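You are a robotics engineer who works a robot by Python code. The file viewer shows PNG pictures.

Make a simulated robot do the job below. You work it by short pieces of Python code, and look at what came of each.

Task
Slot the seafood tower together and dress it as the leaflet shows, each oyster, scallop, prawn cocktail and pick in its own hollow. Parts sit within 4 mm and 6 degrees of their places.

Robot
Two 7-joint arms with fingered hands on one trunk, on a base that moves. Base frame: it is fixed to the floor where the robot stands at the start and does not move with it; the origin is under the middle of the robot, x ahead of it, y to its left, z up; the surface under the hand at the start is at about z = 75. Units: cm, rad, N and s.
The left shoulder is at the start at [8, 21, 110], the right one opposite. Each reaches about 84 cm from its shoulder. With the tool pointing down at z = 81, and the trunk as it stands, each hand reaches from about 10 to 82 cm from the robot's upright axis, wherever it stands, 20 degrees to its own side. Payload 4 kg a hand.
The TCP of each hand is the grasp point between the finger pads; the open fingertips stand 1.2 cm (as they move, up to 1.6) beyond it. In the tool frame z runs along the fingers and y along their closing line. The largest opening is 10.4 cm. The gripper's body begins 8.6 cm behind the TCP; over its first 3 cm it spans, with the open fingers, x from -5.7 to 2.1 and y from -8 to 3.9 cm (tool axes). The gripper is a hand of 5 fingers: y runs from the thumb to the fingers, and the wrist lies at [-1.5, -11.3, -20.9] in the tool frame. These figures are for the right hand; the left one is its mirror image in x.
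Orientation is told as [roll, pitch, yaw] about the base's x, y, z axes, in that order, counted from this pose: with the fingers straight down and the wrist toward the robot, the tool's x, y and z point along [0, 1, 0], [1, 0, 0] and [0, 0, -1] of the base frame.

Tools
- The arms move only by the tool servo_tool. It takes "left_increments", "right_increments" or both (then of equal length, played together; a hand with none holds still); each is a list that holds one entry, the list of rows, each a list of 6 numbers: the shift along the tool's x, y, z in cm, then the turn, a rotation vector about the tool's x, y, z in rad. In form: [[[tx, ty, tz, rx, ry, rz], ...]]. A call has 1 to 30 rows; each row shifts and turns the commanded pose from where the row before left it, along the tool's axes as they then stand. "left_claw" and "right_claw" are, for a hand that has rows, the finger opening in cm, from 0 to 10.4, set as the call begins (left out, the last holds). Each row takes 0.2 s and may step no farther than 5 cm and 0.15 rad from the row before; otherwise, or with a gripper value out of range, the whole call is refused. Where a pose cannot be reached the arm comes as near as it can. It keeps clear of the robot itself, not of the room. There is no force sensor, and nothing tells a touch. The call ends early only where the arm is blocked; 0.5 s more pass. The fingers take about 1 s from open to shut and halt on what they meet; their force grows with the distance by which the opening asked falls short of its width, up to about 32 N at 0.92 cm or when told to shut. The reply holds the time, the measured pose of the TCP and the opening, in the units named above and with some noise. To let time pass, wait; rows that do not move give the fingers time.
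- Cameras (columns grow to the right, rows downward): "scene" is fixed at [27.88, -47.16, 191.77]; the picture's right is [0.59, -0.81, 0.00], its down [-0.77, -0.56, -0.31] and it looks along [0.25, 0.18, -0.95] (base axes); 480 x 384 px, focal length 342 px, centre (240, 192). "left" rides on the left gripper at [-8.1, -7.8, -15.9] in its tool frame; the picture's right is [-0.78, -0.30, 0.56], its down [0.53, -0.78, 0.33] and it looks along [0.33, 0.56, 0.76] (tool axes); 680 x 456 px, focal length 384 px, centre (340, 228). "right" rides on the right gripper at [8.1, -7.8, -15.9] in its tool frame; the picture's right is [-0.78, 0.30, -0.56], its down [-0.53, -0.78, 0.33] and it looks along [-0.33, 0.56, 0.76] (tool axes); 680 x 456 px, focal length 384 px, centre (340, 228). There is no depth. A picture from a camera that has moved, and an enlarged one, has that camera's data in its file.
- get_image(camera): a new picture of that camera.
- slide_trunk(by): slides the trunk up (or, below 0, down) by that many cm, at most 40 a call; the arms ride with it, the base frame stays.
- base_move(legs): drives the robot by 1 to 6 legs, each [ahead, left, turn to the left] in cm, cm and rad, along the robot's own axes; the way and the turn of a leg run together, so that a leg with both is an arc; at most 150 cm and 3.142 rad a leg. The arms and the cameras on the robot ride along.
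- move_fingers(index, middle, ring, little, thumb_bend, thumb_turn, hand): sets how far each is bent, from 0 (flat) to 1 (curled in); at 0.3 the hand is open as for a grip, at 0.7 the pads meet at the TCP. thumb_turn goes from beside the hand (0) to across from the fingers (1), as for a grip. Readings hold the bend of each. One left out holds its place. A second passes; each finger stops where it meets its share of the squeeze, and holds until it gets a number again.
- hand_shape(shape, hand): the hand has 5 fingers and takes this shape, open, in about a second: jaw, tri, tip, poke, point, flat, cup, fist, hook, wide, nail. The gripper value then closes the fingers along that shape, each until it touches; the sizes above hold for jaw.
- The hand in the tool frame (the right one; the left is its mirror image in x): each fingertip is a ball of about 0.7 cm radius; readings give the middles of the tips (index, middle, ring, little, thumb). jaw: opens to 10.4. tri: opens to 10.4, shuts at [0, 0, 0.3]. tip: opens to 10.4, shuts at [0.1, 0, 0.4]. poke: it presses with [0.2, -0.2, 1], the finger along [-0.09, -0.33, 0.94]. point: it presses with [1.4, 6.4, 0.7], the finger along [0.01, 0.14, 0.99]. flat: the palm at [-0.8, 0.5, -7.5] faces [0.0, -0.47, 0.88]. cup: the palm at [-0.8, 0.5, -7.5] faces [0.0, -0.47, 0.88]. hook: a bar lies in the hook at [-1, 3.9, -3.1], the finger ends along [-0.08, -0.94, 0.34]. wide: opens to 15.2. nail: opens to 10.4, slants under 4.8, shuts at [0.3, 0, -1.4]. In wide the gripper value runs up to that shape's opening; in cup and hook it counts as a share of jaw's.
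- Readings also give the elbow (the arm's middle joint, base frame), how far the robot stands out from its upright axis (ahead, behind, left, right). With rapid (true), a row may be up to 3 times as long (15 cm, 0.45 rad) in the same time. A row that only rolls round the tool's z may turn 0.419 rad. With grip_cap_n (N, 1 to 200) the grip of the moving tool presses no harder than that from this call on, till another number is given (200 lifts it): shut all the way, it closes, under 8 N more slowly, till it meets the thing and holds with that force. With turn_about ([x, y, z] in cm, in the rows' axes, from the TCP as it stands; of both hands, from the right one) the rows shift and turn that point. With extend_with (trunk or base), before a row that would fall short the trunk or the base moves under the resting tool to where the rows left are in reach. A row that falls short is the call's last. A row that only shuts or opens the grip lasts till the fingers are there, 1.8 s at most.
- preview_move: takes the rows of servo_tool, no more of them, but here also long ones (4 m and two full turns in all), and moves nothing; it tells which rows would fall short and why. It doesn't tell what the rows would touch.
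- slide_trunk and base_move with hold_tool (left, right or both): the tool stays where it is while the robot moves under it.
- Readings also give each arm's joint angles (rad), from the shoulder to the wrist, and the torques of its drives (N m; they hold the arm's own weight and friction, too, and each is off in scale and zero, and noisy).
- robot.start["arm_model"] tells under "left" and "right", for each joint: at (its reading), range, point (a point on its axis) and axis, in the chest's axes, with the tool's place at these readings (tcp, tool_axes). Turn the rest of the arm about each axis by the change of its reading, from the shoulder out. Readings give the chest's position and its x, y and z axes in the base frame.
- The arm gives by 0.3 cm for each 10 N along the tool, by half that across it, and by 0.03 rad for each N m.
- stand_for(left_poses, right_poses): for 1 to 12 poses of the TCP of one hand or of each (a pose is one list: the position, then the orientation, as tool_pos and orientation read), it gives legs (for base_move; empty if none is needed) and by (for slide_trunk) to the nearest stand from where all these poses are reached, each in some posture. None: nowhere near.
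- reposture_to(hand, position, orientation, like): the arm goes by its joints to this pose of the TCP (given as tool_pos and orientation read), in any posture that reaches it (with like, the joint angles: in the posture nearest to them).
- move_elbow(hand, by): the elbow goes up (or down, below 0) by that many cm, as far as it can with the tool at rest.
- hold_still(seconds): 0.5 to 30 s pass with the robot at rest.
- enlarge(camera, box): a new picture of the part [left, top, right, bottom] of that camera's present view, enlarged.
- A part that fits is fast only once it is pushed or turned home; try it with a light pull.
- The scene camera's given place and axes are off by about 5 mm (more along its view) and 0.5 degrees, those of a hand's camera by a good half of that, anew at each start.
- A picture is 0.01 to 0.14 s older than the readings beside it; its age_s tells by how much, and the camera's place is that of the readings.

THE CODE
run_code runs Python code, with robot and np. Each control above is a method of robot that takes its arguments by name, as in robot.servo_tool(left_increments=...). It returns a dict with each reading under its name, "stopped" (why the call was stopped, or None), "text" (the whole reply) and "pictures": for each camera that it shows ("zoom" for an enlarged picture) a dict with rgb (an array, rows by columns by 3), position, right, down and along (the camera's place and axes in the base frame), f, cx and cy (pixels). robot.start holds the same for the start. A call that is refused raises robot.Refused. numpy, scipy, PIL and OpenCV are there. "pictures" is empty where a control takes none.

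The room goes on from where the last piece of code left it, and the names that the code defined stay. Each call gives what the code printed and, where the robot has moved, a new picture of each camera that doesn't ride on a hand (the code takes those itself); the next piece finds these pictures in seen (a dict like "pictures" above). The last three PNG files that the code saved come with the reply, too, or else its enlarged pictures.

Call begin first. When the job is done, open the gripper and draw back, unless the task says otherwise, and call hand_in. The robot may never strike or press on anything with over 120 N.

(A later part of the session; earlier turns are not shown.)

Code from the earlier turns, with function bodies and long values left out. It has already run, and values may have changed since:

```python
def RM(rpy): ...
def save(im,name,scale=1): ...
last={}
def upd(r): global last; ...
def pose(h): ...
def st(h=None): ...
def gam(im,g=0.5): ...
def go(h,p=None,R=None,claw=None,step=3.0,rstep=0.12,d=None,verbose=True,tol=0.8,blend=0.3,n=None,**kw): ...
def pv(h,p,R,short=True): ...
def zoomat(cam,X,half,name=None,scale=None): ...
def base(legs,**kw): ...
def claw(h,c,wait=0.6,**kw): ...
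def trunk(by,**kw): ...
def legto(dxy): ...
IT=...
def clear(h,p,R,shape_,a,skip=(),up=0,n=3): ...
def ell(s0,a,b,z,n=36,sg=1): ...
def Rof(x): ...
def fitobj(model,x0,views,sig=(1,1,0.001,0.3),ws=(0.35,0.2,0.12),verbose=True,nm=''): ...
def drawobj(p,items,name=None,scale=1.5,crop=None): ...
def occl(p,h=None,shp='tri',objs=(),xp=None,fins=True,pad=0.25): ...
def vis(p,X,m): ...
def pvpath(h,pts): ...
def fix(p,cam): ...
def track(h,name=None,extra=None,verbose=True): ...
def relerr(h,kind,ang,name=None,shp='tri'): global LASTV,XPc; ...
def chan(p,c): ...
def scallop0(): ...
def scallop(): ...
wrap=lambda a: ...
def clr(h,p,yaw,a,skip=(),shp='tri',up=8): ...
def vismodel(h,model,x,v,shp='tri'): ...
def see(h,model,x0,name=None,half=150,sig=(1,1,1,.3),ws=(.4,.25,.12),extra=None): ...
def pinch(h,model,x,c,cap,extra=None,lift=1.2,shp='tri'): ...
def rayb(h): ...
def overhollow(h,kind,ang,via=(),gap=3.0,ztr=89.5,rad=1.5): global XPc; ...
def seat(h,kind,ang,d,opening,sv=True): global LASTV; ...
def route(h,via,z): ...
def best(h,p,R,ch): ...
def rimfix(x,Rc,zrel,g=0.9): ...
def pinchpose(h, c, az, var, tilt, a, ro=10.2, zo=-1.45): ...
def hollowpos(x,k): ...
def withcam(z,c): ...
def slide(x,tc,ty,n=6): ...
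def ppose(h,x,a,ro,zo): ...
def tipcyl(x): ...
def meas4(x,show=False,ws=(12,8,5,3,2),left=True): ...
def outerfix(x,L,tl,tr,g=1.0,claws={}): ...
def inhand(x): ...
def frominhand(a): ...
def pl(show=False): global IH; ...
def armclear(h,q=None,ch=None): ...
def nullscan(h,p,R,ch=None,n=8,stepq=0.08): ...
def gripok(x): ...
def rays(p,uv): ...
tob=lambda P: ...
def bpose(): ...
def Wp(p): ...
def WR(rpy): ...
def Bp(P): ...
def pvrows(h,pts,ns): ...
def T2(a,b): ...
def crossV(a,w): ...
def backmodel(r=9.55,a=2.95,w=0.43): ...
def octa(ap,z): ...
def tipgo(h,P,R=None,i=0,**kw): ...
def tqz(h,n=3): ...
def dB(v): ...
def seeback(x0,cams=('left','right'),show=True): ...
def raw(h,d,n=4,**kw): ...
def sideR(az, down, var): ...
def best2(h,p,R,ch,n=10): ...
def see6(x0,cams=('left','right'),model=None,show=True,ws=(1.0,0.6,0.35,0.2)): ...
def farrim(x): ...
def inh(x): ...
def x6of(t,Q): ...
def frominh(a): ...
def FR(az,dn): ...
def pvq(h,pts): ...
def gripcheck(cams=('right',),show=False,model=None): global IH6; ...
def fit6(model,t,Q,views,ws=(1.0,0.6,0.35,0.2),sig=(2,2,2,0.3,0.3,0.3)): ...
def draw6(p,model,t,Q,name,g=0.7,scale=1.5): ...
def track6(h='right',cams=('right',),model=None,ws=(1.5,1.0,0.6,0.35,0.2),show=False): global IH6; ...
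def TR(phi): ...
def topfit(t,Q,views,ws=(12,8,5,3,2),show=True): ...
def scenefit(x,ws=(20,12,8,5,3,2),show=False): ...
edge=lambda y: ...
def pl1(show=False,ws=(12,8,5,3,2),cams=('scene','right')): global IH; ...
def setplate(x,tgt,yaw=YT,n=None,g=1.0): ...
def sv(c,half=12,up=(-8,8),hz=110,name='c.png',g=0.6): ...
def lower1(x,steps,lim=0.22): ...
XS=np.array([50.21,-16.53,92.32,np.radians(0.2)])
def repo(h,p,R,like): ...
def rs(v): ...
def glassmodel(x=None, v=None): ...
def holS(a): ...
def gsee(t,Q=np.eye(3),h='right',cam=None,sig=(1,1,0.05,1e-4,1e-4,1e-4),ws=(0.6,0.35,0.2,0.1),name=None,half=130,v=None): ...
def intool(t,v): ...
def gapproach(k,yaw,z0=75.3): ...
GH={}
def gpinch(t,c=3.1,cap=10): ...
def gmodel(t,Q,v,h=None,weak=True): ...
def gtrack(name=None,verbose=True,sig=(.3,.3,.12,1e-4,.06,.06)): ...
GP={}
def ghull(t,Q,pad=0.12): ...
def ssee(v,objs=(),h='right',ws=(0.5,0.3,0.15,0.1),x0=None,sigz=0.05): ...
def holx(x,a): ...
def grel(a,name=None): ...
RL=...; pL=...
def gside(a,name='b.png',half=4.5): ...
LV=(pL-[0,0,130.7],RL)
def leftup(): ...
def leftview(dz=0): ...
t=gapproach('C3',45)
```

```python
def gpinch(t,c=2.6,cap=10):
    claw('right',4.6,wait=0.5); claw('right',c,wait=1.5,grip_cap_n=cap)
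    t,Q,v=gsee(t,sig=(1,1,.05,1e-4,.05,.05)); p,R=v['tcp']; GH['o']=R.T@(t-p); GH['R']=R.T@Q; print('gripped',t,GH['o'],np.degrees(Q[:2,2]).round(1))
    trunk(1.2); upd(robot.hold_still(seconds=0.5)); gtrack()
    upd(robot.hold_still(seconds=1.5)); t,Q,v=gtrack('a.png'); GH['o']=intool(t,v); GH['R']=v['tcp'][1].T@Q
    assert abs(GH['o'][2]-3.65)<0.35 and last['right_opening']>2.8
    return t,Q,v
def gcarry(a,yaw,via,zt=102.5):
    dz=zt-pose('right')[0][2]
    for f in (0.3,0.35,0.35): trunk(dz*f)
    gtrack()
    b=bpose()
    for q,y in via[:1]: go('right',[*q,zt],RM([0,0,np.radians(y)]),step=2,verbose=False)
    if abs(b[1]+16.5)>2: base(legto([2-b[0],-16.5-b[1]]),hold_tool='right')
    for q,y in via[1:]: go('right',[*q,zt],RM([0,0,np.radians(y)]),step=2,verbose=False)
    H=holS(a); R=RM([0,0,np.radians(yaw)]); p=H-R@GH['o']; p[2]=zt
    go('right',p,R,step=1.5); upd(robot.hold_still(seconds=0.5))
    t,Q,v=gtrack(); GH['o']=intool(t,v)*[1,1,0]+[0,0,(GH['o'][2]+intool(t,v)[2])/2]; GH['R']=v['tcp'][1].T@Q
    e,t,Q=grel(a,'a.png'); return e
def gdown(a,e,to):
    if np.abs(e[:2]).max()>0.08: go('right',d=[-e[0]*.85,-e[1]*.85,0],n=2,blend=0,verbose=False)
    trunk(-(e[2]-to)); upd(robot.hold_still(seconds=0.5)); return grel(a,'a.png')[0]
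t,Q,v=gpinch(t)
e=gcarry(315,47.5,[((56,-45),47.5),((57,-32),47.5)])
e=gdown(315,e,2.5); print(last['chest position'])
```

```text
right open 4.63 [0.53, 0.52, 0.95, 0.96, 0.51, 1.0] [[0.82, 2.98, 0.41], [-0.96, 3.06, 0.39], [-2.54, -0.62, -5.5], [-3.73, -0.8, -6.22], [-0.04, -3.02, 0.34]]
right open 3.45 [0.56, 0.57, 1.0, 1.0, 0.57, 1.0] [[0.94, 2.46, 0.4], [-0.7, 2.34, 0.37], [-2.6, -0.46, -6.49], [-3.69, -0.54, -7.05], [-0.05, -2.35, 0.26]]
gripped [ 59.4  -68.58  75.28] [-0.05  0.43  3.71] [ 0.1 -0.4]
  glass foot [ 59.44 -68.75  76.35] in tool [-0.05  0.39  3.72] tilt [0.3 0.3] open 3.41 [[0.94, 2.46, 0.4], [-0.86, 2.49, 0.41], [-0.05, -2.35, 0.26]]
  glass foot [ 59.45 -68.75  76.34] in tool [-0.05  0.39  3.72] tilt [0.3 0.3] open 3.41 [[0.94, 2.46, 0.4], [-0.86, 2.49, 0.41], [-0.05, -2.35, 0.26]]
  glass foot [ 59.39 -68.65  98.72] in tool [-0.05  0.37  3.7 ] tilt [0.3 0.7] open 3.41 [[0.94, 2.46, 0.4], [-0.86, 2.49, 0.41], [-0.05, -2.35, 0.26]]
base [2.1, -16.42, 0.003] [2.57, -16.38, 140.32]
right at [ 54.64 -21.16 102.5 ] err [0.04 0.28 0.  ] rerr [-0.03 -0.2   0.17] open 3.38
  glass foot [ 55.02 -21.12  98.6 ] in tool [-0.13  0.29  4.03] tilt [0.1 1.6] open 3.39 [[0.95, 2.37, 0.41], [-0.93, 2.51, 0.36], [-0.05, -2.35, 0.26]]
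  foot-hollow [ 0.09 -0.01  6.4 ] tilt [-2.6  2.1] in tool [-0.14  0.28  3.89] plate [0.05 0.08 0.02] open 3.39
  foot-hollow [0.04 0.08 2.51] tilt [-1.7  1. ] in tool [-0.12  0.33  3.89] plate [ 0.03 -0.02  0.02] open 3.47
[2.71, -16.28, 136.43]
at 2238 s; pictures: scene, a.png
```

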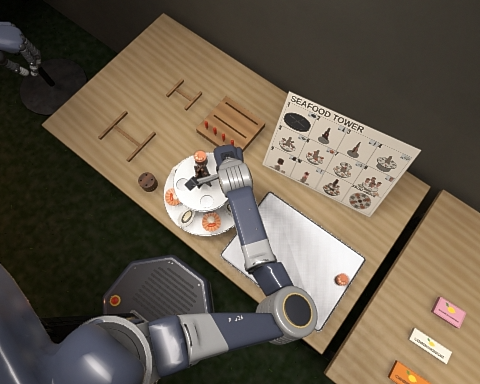

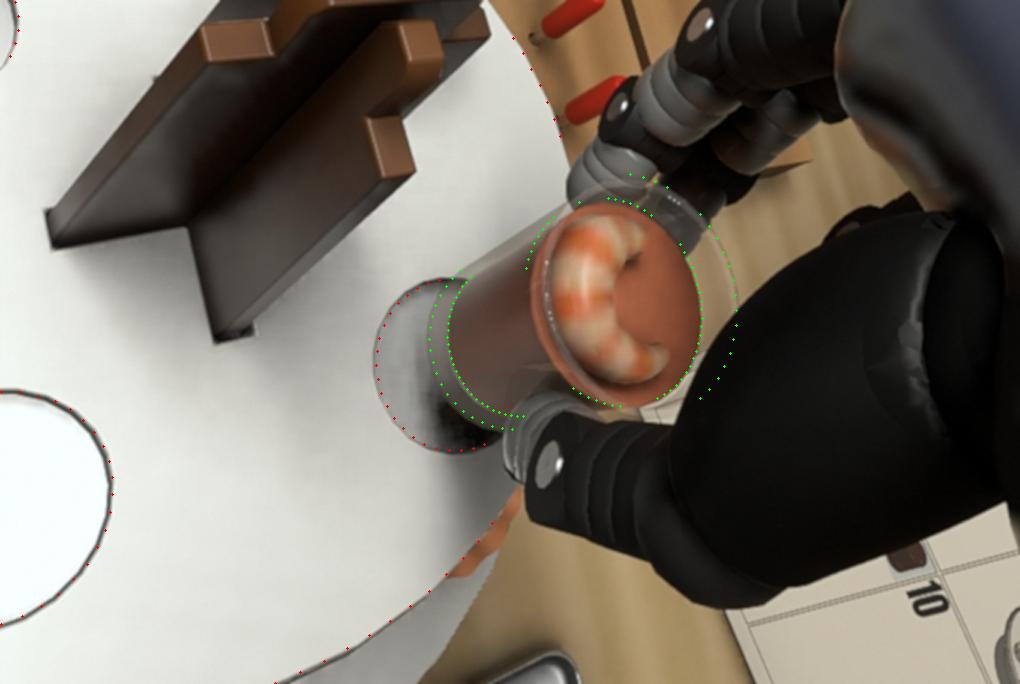

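```python
SM=[(*ell(0,9.41,9.41,0,120),'g')]+[(ell(0,1.98,1.98,0,48,-1)[0]+[6.61*np.cos(a),6.61*np.sin(a),0],ell(0,1.98,1.98,0,48,-1)[1],'g') for a in np.radians([45,135,225,315])]
t,Q,v=gtrack('c.png',sig=(.3,.3,.4,1e-4,.06,.06)); GH['o']=intool(t,v); GH['R']=v['tcp'][1].T@Q
e=grel(315)[0]; e=gdown(315,e,1.0); e=gdown(315,e,0.3)
def gclose(a,name='b.png'): vr=zoomat('right',holS(a)+[0,0,1],70); save(gam(vr['rgb'],0.6),name,1.5)
gclose(315)
```

```text
glass foot [ 55.05 -21.14  94.55] in tool [-0.18  0.42  4.19] tilt [ 0.2 -0. ] open 3.47 [[0.82, 2.37, 0.34], [-0.91, 2.4, 0.3], [-0.05, -2.35, 0.26]]
  foot-hollow [0.21 0.11 2.19] tilt [-0.  -0.1] in tool [-0.18  0.44  4.2 ] plate [-0.01 -0.01  0.03] open 3.47
  foot-hollow [-0.02 -0.06  1.17] tilt [0.1 0.2] in tool [-0.2   0.43  4.2 ] plate [-0.04  0.01  0.06] open 3.5
  foot-hollow [-0.02 -0.06  0.17] tilt [0.3 0.1] in tool [-0.19  0.43  4.2 ] plate [ 0.03  0.02 -0.02] open 3.5
at 2241 s; pictures: scene, c.png, a.png, b.png
```

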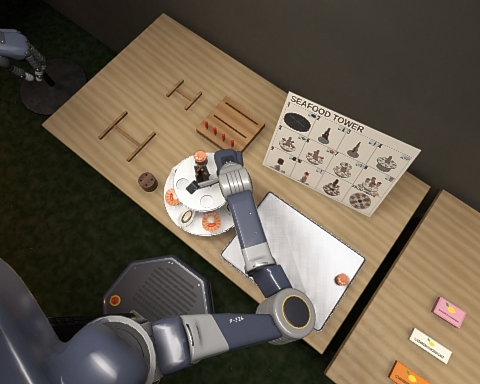

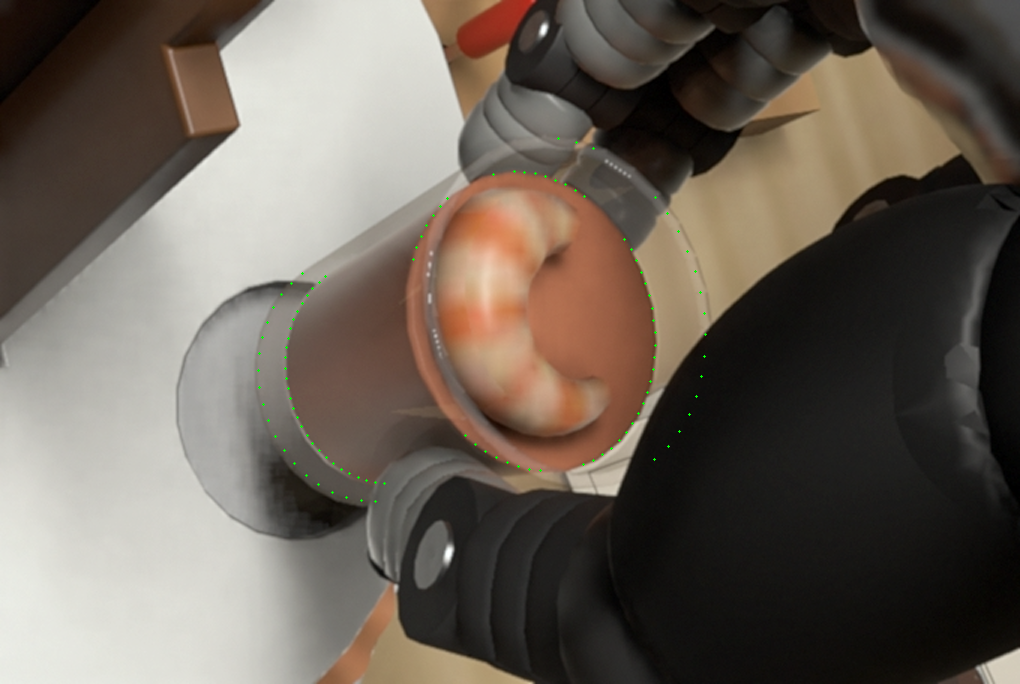

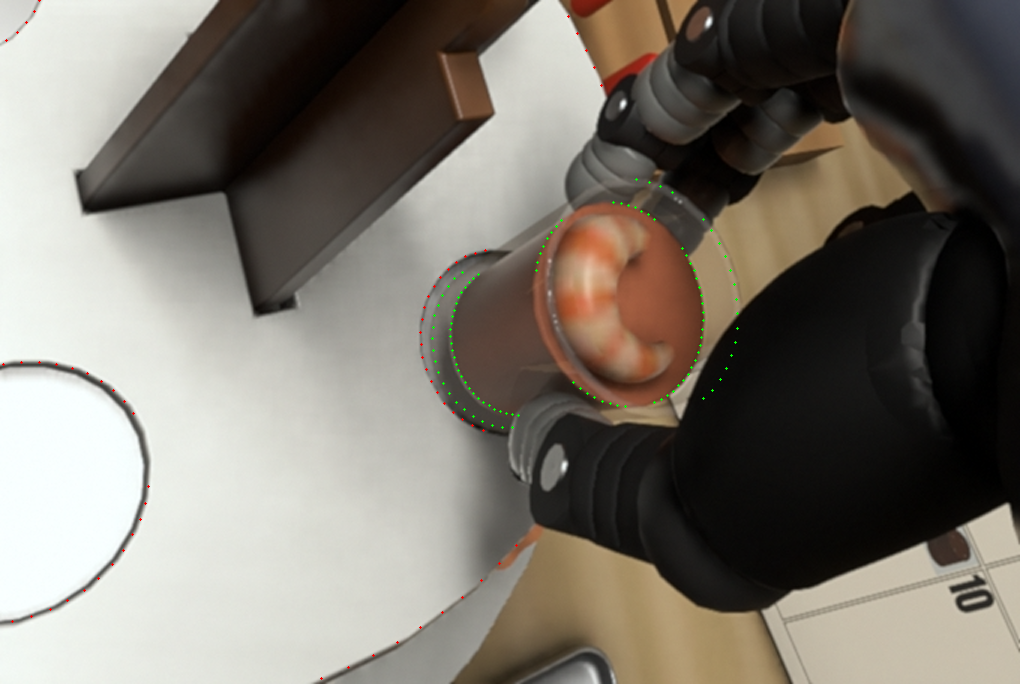

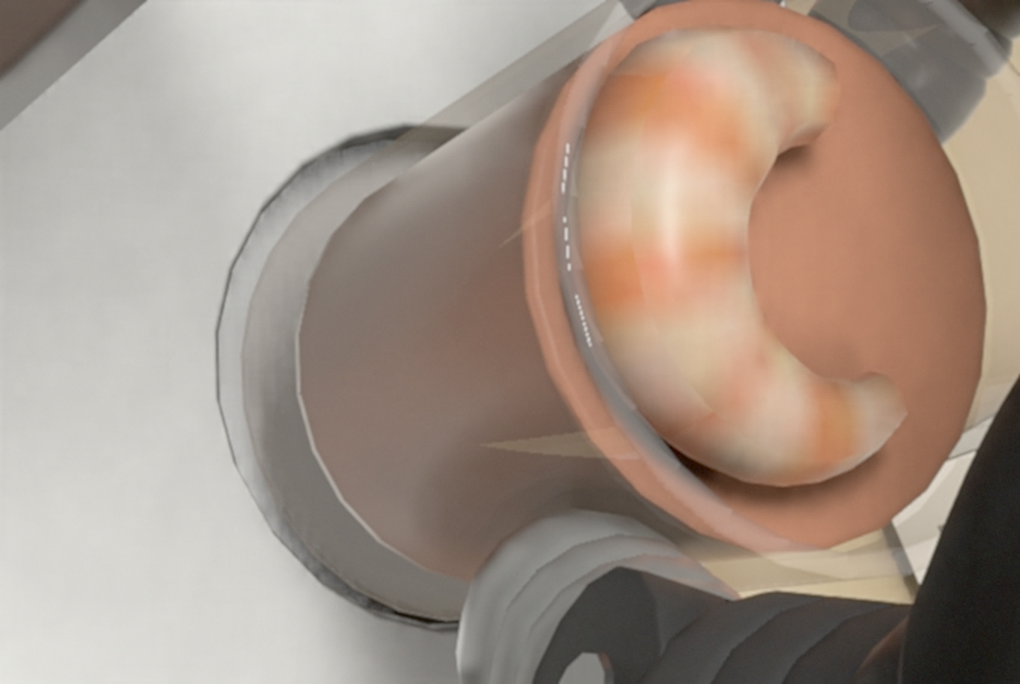

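```python
go('right',d=[0,0.06,0],n=2,blend=0,verbose=False); trunk(-0.35); upd(robot.hold_still(seconds=0.5)); e=grel(315)[0]; gclose(315,'c.png')
def gfinish(k,a,e):
    trunk(-np.clip(e[2]+0.5,0.05,0.45)); upd(robot.hold_still(seconds=0.5)); gtrack(sig=(.3,.3,.3,1e-4,.06,.06))
    claw('right',4.4,wait=0.8); claw('right',5.4,wait=0.5)
    v=zoomat('right',holS(a)+[0,0,2],190); t,Q,_=gsee(holS(a)-[0,0,0.5],sig=(.4,.4,.1,1e-4,.1,.1),ws=(0.5,0.3,0.2,0.1),v=v); xs_,M=ssee(v,[ghull(t,Q)])
    print('released: foot-hollow',t-holx(xs_,a),'tilt',np.degrees(Q[:2,2]).round(1)); drawobj(v,[(gmodel(t,Q,v,'right'),x6of(t,Q)),(M,xs_)],'b.png')
    GP[k]=holS(a)-[0,0,0.5]; IT[k]=[*holS(a)[:2],96.9,0]
    print(clear('right',*pose('right'),'tri',3.5,skip=(k,),up=10))
if abs(e[:2]).max()<0.2 and e[2]<-0.05:
    gfinish('C3',315,e); trunk(min(8,146-last['chest position'][2])); zoomat('scene',XS[:3],40,'a.png')
```

```text
foot-hollow [-0.04 -0.03 -0.15] tilt [-0.3  0.3] in tool [-0.18  0.42  4.19] plate [-0.02  0.12  0.05] open 3.47
  glass foot [ 54.8  -21.22  91.68] in tool [-0.22  0.37  4.14] tilt [-0.1  1.1] open 3.51 [[0.88, 2.42, 0.45], [-0.91, 2.4, 0.3], [0.05, -2.38, 0.27]]
right open 4.5 [0.53, 0.54, 0.95, 0.96, 0.53, 1.0] [[0.96, 2.91, 0.41], [-0.82, 2.92, 0.28], [-2.43, -0.7, -5.51], [-3.63, -0.85, -6.29], [0.03, -2.87, 0.38]]
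right open 5.21 [0.5, 0.5, 0.95, 0.96, 0.52, 1.0] [[0.83, 3.43, 0.4], [-0.9, 3.35, 0.34], [-2.43, -0.7, -5.51], [-3.63, -0.85, -6.29], [-0.03, -3.37, 0.23]]
released: foot-hollow [-0.06 -0.15 -0.67] tilt [0.2 1.2]
[(2.45, 'small'), (2.76, 'fins'), (3.17, 'C1')]
at 2249 s; pictures: scene, c.png, b.png, a.png
```

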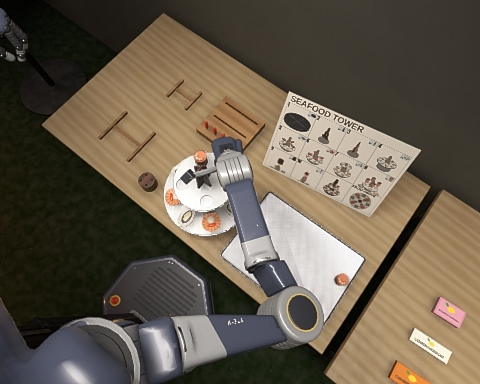

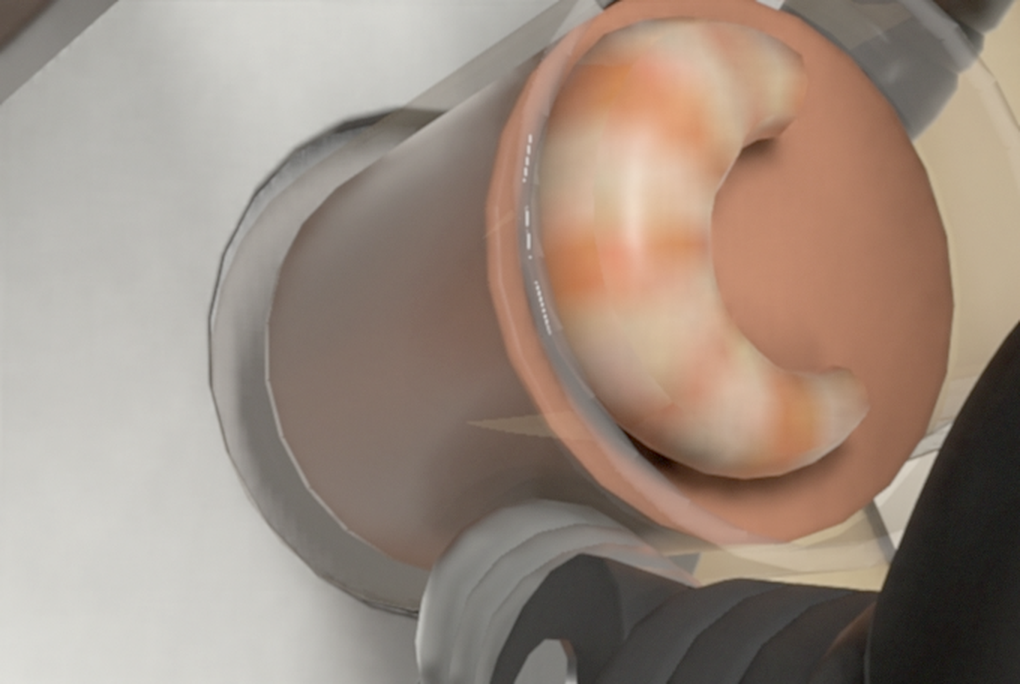

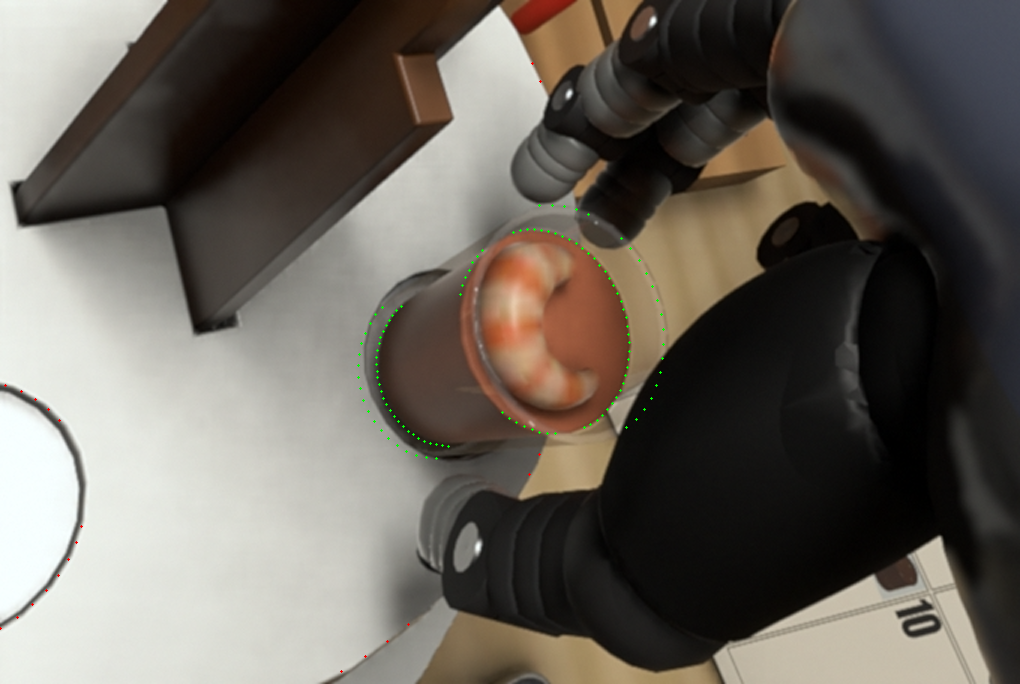

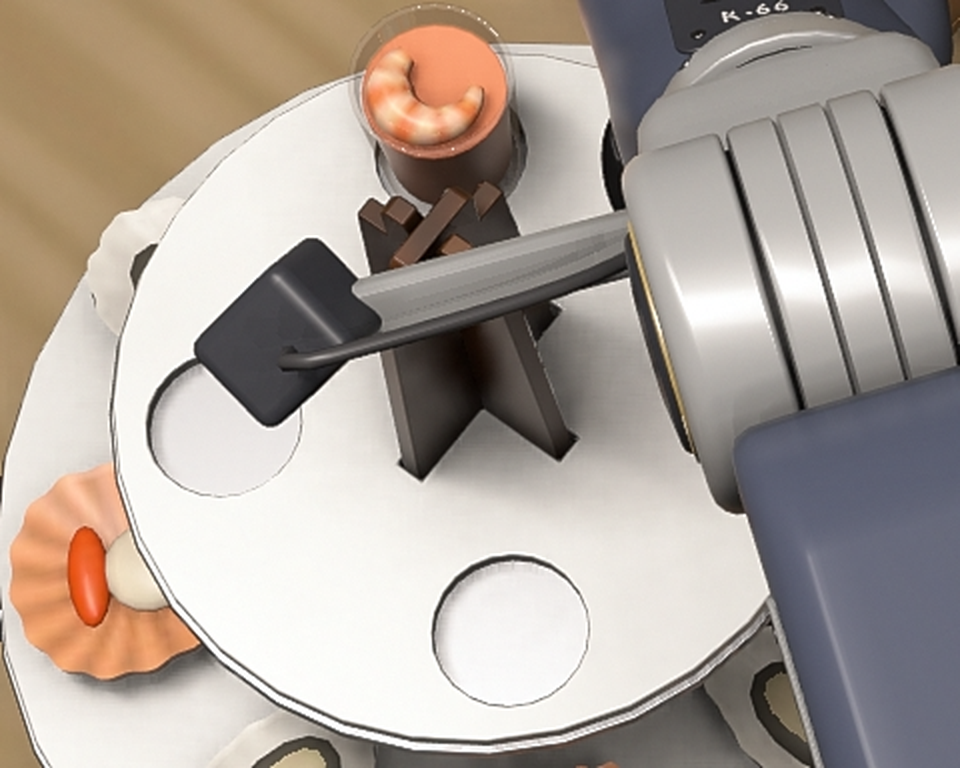

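```python
GT=np.array([0,0.07,3.1])
route('right',[((57,-34),60)],104.5)
b=bpose(); base(legto([4-b[0],-27-b[1]]))
route('right',[((53,-62),84)],104.5); trunk(-18); zoomat('scene',XS[:3],40,'c.png')
print(pv('right',[52.3,-68.7,85],RM([0,0,np.radians(84)])),pose('left')[0])
print([(y,clr('right',holS(135)+[0,0,2.6],y,3.5,skip=('small',))) for y in (75,80,85,90,95)])
t=gapproach('C4',84); st('right')
```

```text
base [4.12, -26.8, -0.002] [4.39, -27.28, 141.64]
True [ 42.96  14.88 109.95]
[(75, (0.42, 'fins')), (80, (0.48, 'fins')), (85, (0.65, 'fins')), (90, (0.88, 'fins')), (95, (0.64, 'fins'))]
right at [ 52.3  -68.59  84.93] err [0.   0.11 0.03] rerr [ 0.2  -0.25  0.22] open 6.03
hover [ 52.34 -68.38  75.25] [0.02 0.16 6.58]
right at [ 52.52 -68.54  81.47] err [ 0.22 -0.03 -0.06] rerr [-0.13 -0.03  0.1 ] open 6.03
near [ 52.39 -68.48  75.2 ] [ 0.15 -0.01  3.17]
at [ 52.39 -68.33  75.14] [ 0.11 -0.04 -0.05]
right pos [52.48, -68.37, 78.19] rpy [-0.004, 0.001, 1.469] open 6.03 q [1.014, 1.129, -1.489, 0.648, 1.864, -1.463, -1.939] elb [24.71, -72.21, 107.82]
at 2261 s; pictures: scene, c.png, a.png
```

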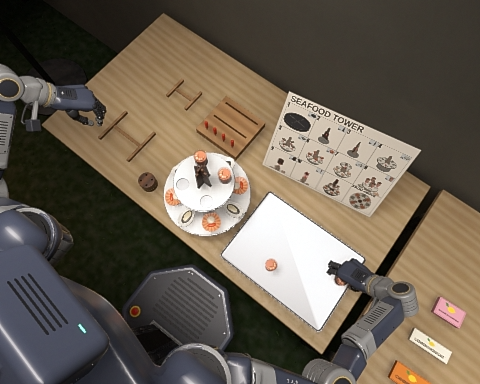

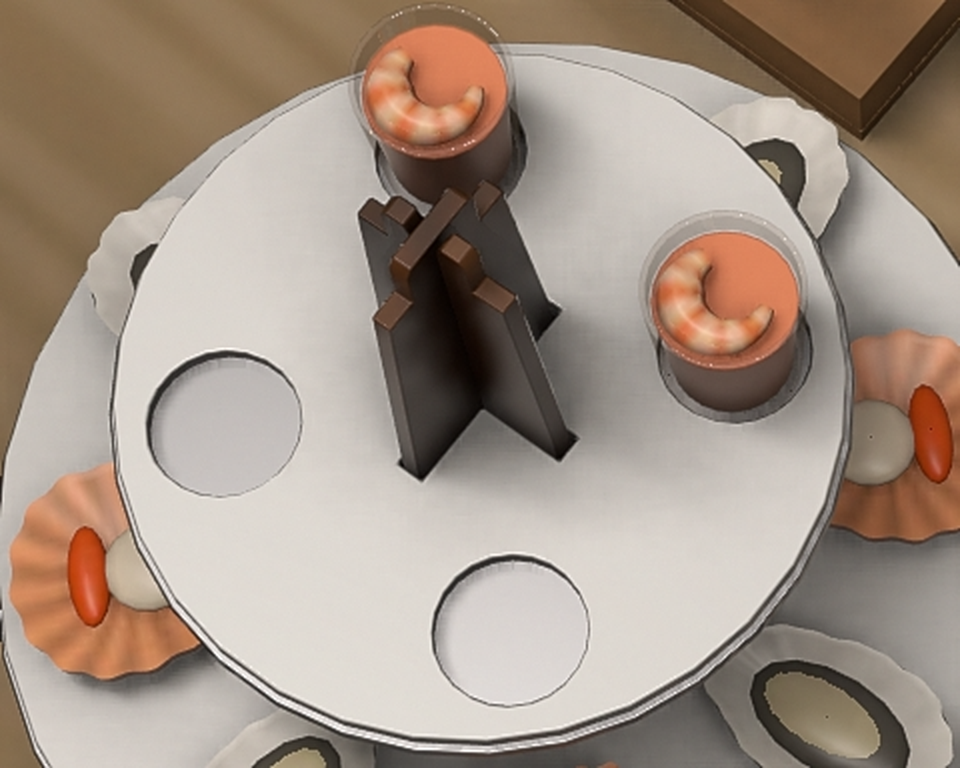

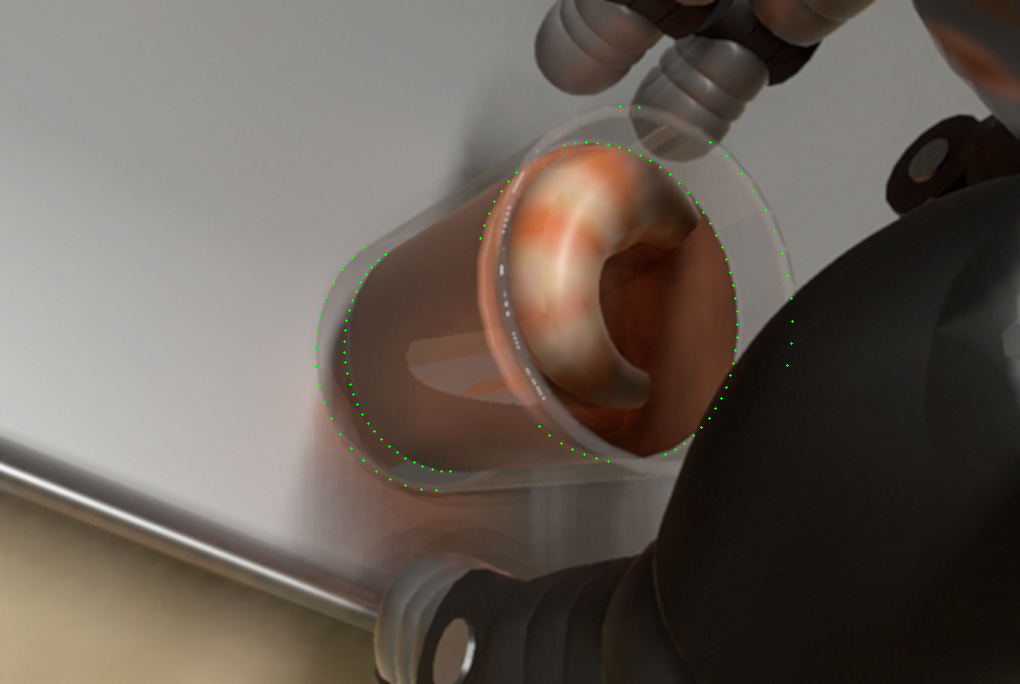

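```python
def gpinch(t,c=2.5,cap=13):
    claw('right',4.6,wait=0.5); claw('right',c,wait=1.5,grip_cap_n=cap)
    t,Q,v=gsee(t,sig=(1,1,.05,1e-4,.05,.05)); p,R=v['tcp']; GH['o']=R.T@(t-p); GH['R']=R.T@Q; print('gripped',t,GH['o'],np.degrees(Q[:2,2]).round(1))
    trunk(1.2); upd(robot.hold_still(seconds=0.5)); gtrack()
    upd(robot.hold_still(seconds=1.5)); t,Q,v=gtrack('a.png'); GH['o']=intool(t,v); GH['R']=v['tcp'][1].T@Q
    assert abs(GH['o'][2]-GT[2])<0.35 and last['right_opening']>2.7
    return t,Q,v
def gupd(name=None):
    t,Q,v=gtrack(name,sig=(.3,.3,.4,1e-4,.06,.06)); GH['o']=intool(t,v); GH['R']=v['tcp'][1].T@Q
    assert GH['o'][2]<4.4 and last['right_opening']>2.7
def gcarry(a,yaw,via,zt=102.5):
    dz=zt-pose('right')[0][2]
    for f in (0.3,0.35,0.35): trunk(dz*f)
    gupd(); H=holS(a); R=RM([0,0,np.radians(yaw)]); p=H-R@GH['o']; p[2]=zt
    assert pvpath('right',[(np.array([*q,zt]),RM([0,0,np.radians(y)])) for q,y in via]+[(p,R)])
    for q,y in via: go('right',[*q,zt],RM([0,0,np.radians(y)]),step=2,rstep=0.08,verbose=False); gupd()
    p=H-R@GH['o']; p[2]=zt
    go('right',p,R,step=1.0); upd(robot.hold_still(seconds=0.5)); gupd('c.png')
    return grel(a,'a.png')[0]
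t,Q,v=gpinch(t)
e=gcarry(135,87,[((44,-40),87),((39,-14),87)])
```

```text
right open 4.66 [0.52, 0.53, 0.95, 0.96, 0.51, 1.0] [[0.95, 3.0, 0.38], [-0.95, 2.95, 0.44], [-2.43, -0.7, -5.51], [-3.63, -0.85, -6.29], [-0.04, -3.03, 0.25]]
right open 3.25 [0.57, 0.59, 1.0, 1.0, 0.57, 1.0] [[0.95, 2.33, 0.35], [-0.84, 2.17, 0.49], [-2.49, -0.45, -6.58], [-3.71, -0.6, -7.01], [-0.03, -2.47, 0.33]]
gripped [ 52.3  -68.04  75.12] [0.11 0.32 3.19] [0.5 1.4]
  glass foot [ 52.37 -68.07  76.33] in tool [0.09 0.32 3.2 ] tilt [0.2 1.5] open 3.21 [[0.95, 2.33, 0.35], [-0.84, 2.17, 0.49], [-0.03, -2.47, 0.33]]
  glass foot [ 52.38 -68.06  76.32] in tool [0.09 0.32 3.21] tilt [0.2 1.4] open 3.21 [[0.95, 2.33, 0.35], [-0.84, 2.17, 0.49], [-0.03, -2.47, 0.33]]
  glass foot [ 52.3  -68.04  99.27] in tool [0.12 0.31 3.19] tilt [-0.1  1.1] open 3.13 [[0.95, 2.33, 0.35], [-0.84, 2.17, 0.49], [0.12, -2.44, 0.31]]
every row is in reach
right fingertips at the last pose, as now bent (base frame): [[45.0, -9.7, 101.9], [46.7, -9.8, 101.9], [48.3, -12.5, 108.8], [49.5, -12.7, 109.3], [45.6, -14.4, 102.0]]
  glass foot [ 44.15 -39.55  99.22] in tool [0.05 0.29 3.26] tilt [0.4 2.6] open 3.19 [[0.95, 2.33, 0.35], [-0.84, 2.17, 0.49], [-0.01, -2.43, 0.36]]
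  glass foot [ 38.9  -13.42  98.85] in tool [0.06 0.31 3.3 ] tilt [0.4 2.6] open 3.19 [[0.95, 2.33, 0.35], [-0.84, 2.17, 0.49], [-0.01, -2.43, 0.36]]
right at [ 45.65 -12.11 102.46] err [ 0.08  0.07 -0.04] rerr [-0.23  0.07  0.15] open 3.19
  glass foot [ 45.63 -11.79  99.32] in tool [0.08 0.3  3.27] tilt [0.8 2.3] open 3.19 [[0.95, 2.33, 0.35], [-0.84, 2.17, 0.49], [-0.01, -2.43, 0.36]]
  foot-hollow [ 0.09 -0.11  6.96] tilt [0.4 1.8] in tool [0.07 0.32 3.28] plate [-0.25 -0.06  0.02] open 3.19
at 2282 s; pictures: scene, c.png, a.png
```

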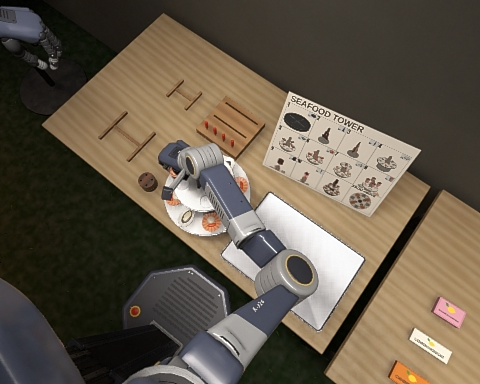

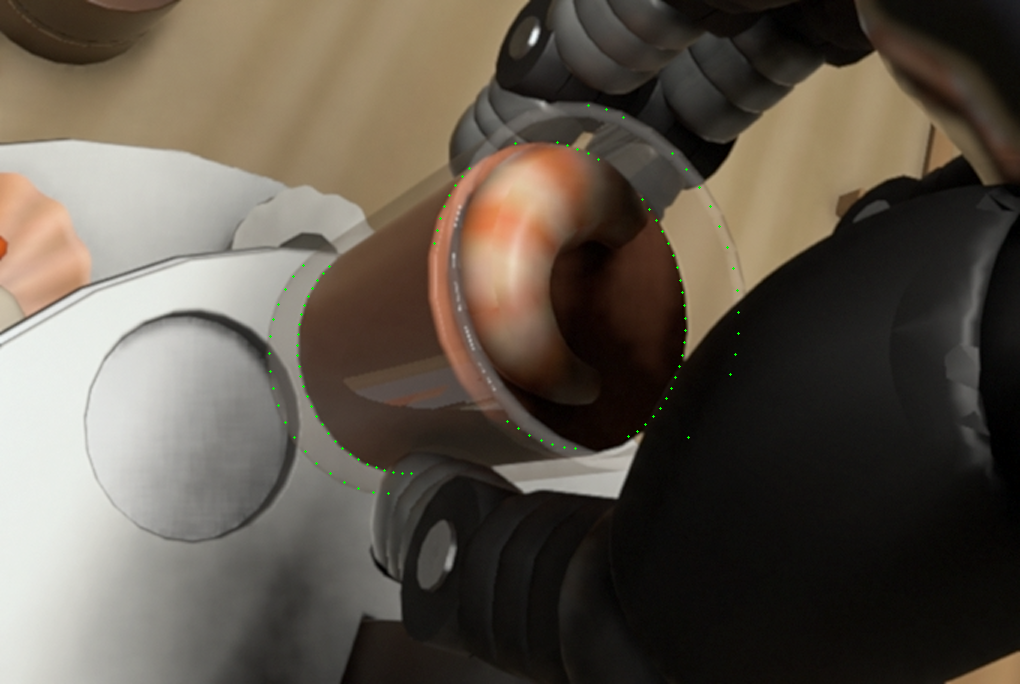

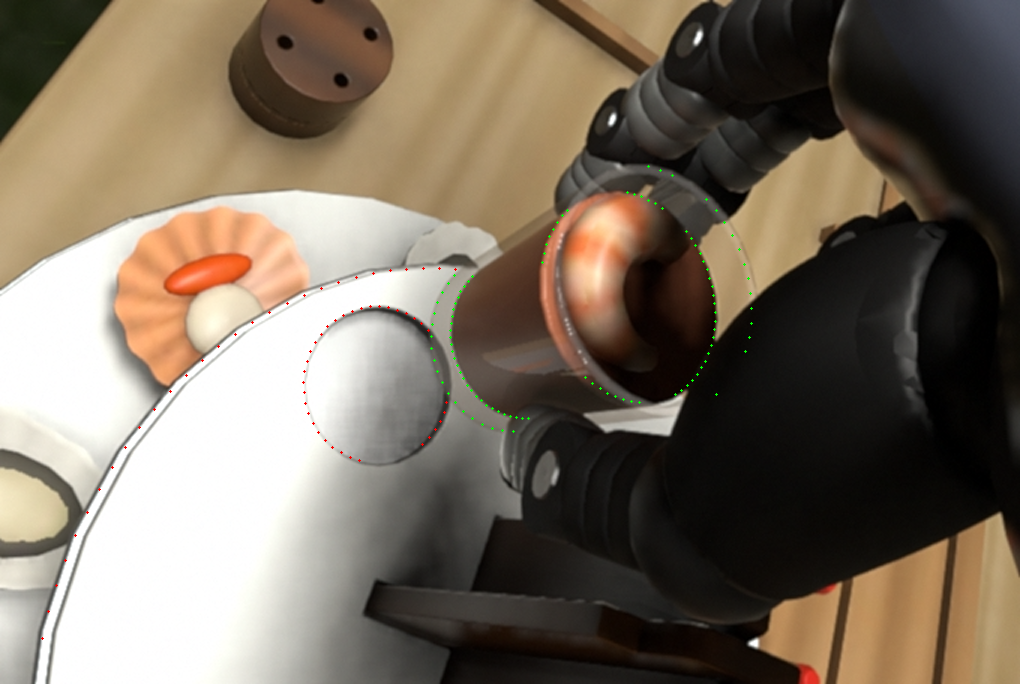

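```python
def ssee(v,objs=(),h='right',ws=(0.5,0.3,0.15,0.1),x0=None,sigz=0.05):
    objs=list(objs)+[ghull(g,np.eye(3)) for g in GP.values()]
    m=occl(v,h,last[h+'_shape'] if h else 'tri',objs=objs,fins=True,pad=0.1)
    x0=XS if x0 is None else x0; M=[]
    for i,(X,N,c) in enumerate(SM):
        W=X@Rof(x0).T+x0[:3]; k=vis(v,W,m)
        if i==0: d=v['position']-W; k&=(d*(N@Rof(x0).T)).sum(1)/d[:,2]<-0.25
        if k.any(): M+=[(X[k],N[k],c)]*(1 if i==0 else 2)
    return fitobj(M,x0,[v],sig=(1,1,sigz,0.01),ws=ws,verbose=False),M
e=grel(135)[0]; e=gdown(135,e,3.5); print(clear('right',*pose('right'),'tri',2.6,skip=('C4',),up=0)); e=gdown(135,e,1.2); e=gdown(135,e,0.25); gclose(135); print(clear('right',*pose('right'),'tri',2.6,skip=('C4',),up=0))
```

```text
foot-hollow [ 0.08 -0.09  6.95] tilt [0.5 1.9] in tool [0.07 0.32 3.28] plate [0.04 0.19 0.04] open 3.19
  foot-hollow [ 0.13 -0.07  3.41] tilt [0.2 1.7] in tool [0.05 0.35 3.28] plate [-0.15  0.13  0.  ] open 3.19
[(1.41, 'fins'), (5.59, 'small'), (5.91, 'C1')]
  foot-hollow [ 0.04 -0.06  1.25] tilt [-0.1  1.2] in tool [0.03 0.35 3.29] plate [-0.05  0.21  0.  ] open 3.19
  foot-hollow [ 0.02 -0.12  0.36] tilt [0.5 1.7] in tool [0.07 0.35 3.28] plate [-0.03  0.19  0.  ] open 3.19
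[(0.56, 'fins'), (2.53, 'small'), (3.63, 'C1')]
at 2288 s; pictures: scene, a.png, b.png
```

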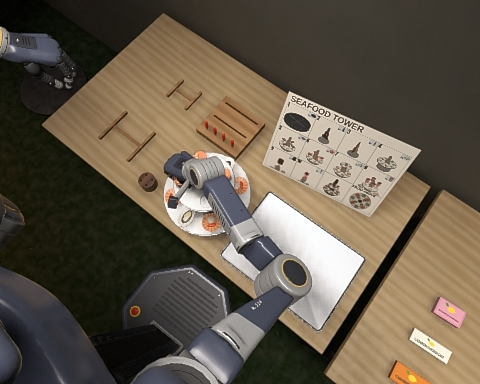

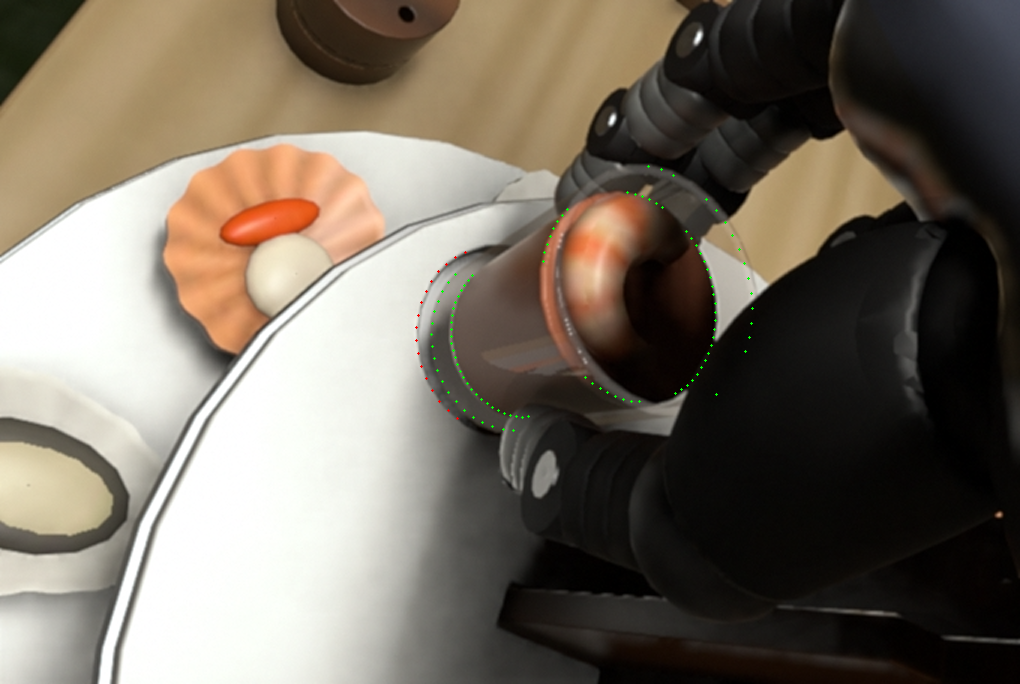

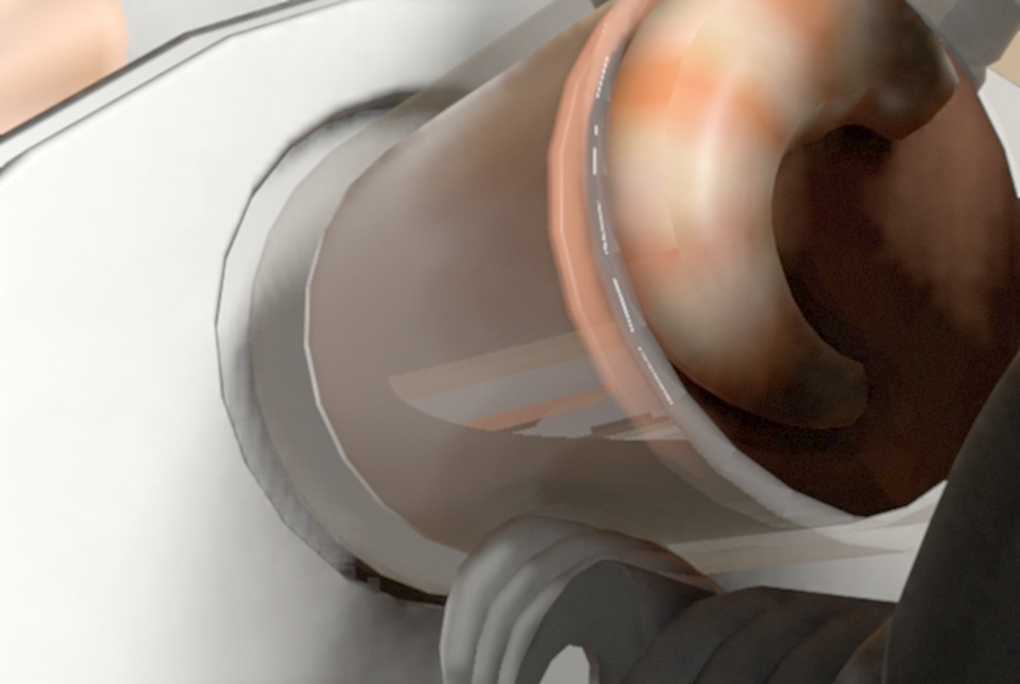

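```python
go('right',d=[0,0.06,0],n=2,blend=0,verbose=False); trunk(-0.5); upd(robot.hold_still(seconds=0.5)); e=grel(135)[0]; gclose(135,'c.png')
if abs(e[:2]).max()<0.25 and e[2]<-0.03:
    gfinish('C4',135,e); trunk(4); trunk(5); print(pose('right')[0],last['chest position'])
    route('right',[((39,-14),80),((40,-36),70)],pose('right')[0][2]); zoomat('scene',XS[:3],40,'a.png')
```

```text
foot-hollow [-0.02 -0.03 -0.25] tilt [0.7 2.2] in tool [0.09 0.31 3.28] plate [-0.01  0.14 -0.01] open 3.19
  glass foot [ 45.55 -11.7   91.88] in tool [-0.    0.33  3.27] tilt [-1.1  0.9] open 3.2 [[0.95, 2.33, 0.35], [-0.89, 2.08, 0.29], [0.13, -2.34, 0.32]]
right open 4.3 [0.53, 0.53, 0.95, 0.96, 0.53, 1.0] [[0.9, 2.88, 0.47], [-0.81, 2.87, 0.4], [-2.53, -0.73, -5.44], [-3.64, -0.8, -6.17], [-0.04, -3.01, 0.31]]
right open 5.13 [0.49, 0.49, 0.95, 0.96, 0.52, 1.0] [[0.9, 3.4, 0.42], [-0.81, 3.44, 0.3], [-2.53, -0.73, -5.44], [-3.64, -0.8, -6.17], [0.0, -3.48, 0.33]]
released: foot-hollow [-0.46 -0.27 -0.52] tilt [3.7 4.7]
[(0.65, 'fins'), (1.58, 'small'), (3.14, 'C1')]
[ 45.61 -11.89 104.06] [4.45, -26.85, 146.07]
at 2300 s; pictures: scene, c.png, b.png, a.png
```

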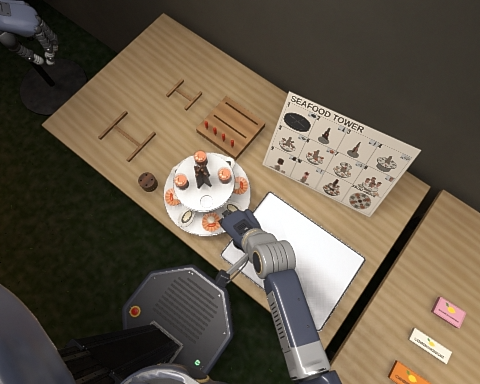

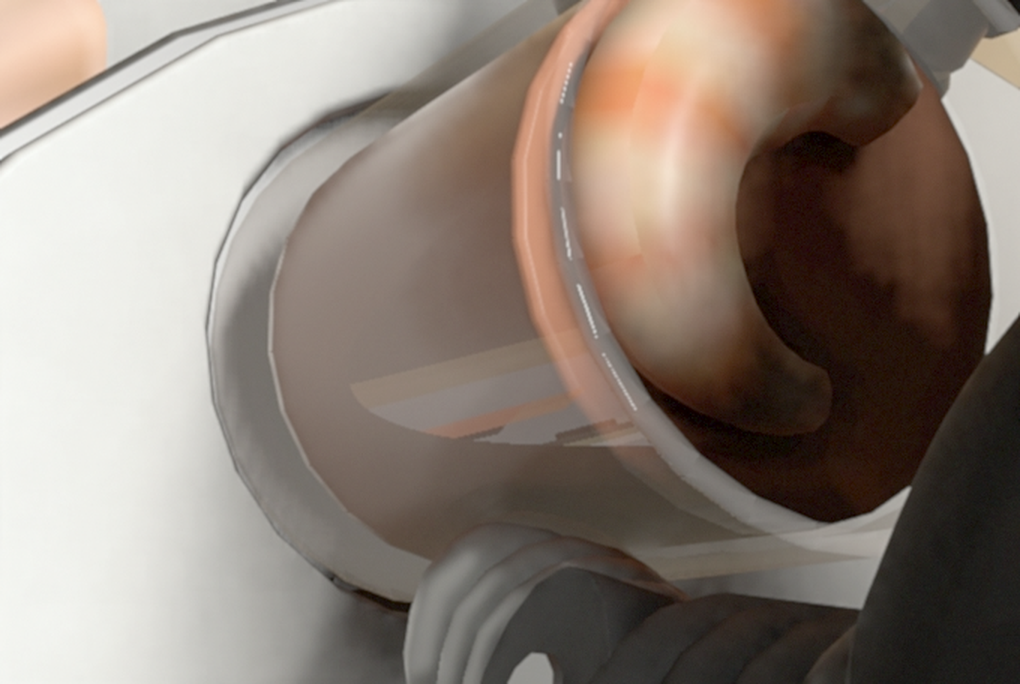

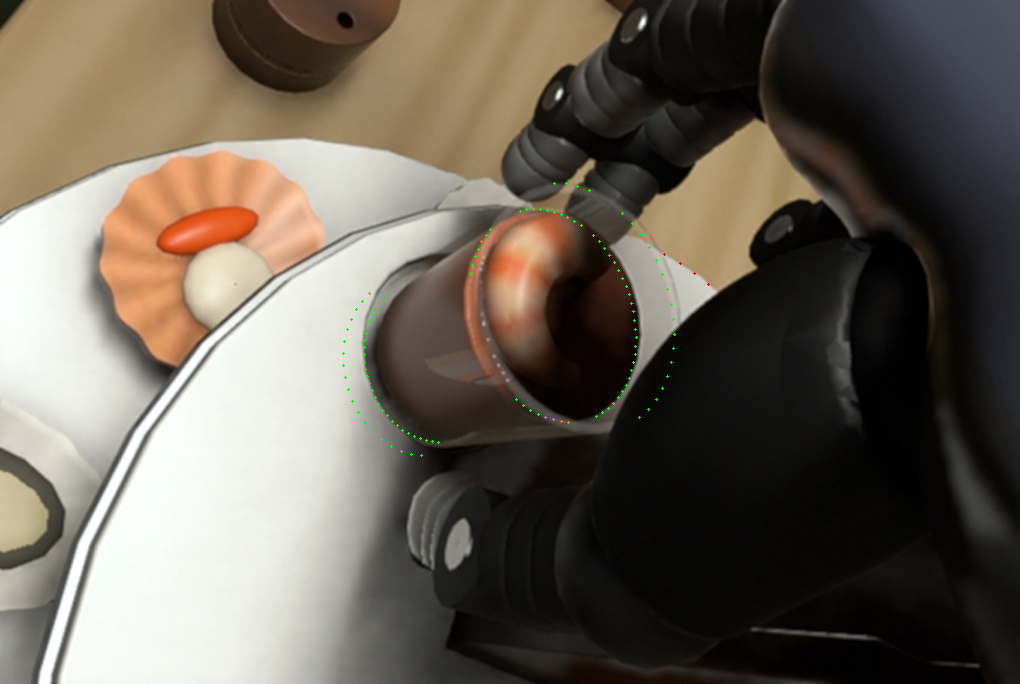

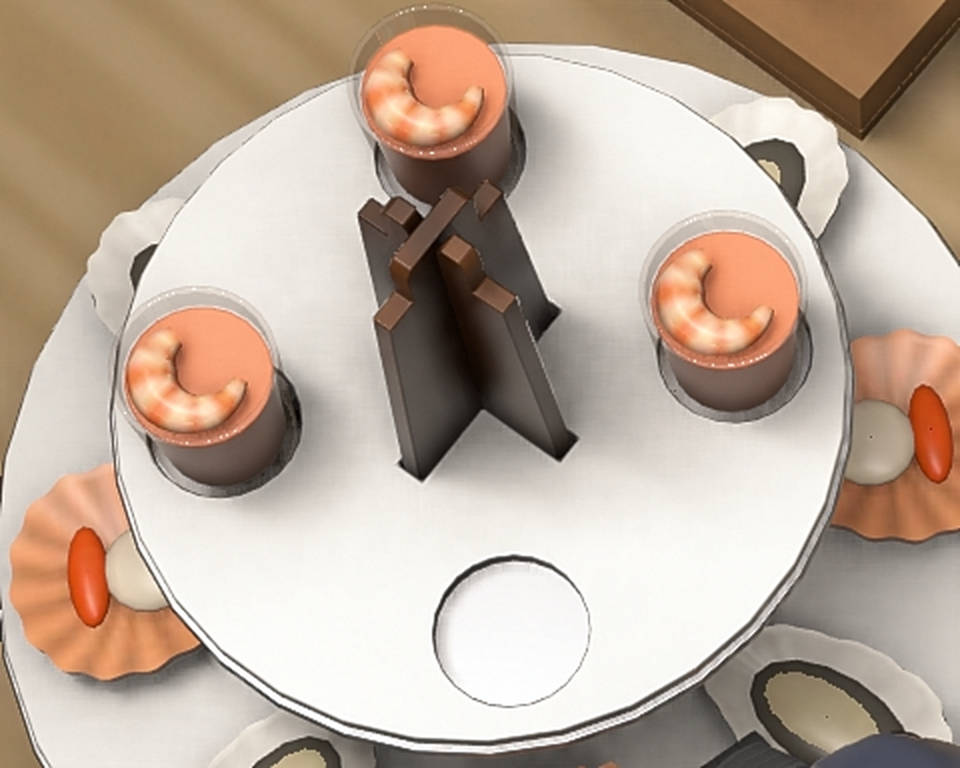

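```python
b=bpose(); base(legto([-5-b[0],-22-b[1]]),hold_tool='right')
route('right',[((42.9,-47.7),70)],104.2); trunk(-19.5); print(last['chest position'],pose('left')[0])
print([(y,clr('right',holS(225)+[0,0,2.6],y,3.5,skip=('small',))) for y in (-25,-17,-10)])
print(pvpath('right',[(np.array([42.9,-47.7,84.7]),RM([0,0,np.radians(70)])),(np.array([42,-35,84.7]),RM([0,0,np.radians(20)])),(np.array([45.5,-21.2,84.7]),RM([0,0,np.radians(-17.5)]))]))
t=gapproach('C2',70); st('right')
```

```text
base [-5.01, -22.27, 0.001] [-5.17, -22.33, 146.28]
[-5.05, -22.43, 126.9] [ 33.53  19.51 112.97]
[(-25, (1.99, 'fins')), (-17, (1.48, 'fins')), (-10, (0.99, 'fins'))]
every row is in reach
right fingertips at the last pose, as now bent (base frame): [[49.0, -21.4, 84.2], [48.5, -23.0, 84.2], [44.0, -23.4, 90.1], [43.6, -24.4, 90.8], [42.2, -20.2, 84.3]]
True
right at [ 42.77 -47.55  84.77] err [-0.13  0.15 -0.13] rerr [ 0.16 -0.24  0.07] open 5.98
hover [ 42.91 -47.46  75.22] [-0.05  0.02  6.44]
right at [ 43.05 -47.57  81.38] err [ 0.09  0.13 -0.28] rerr [ 0.26 -0.28  0.07] open 5.98
near [ 43.05 -47.48  75.18] [ 0.05 -0.02  3.1 ]
at [ 43.03 -47.48  75.14] [-0.03  0.06  0.03]
right pos [42.94, -47.6, 78.27] rpy [-0.003, -0.004, 1.223] open 5.98 q [1.093, 0.972, -1.682, 1.185, 1.693, -0.995, -1.306] elb [12.06, -66.3, 107.41]
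at 2311 s; pictures: scene, a.png
```

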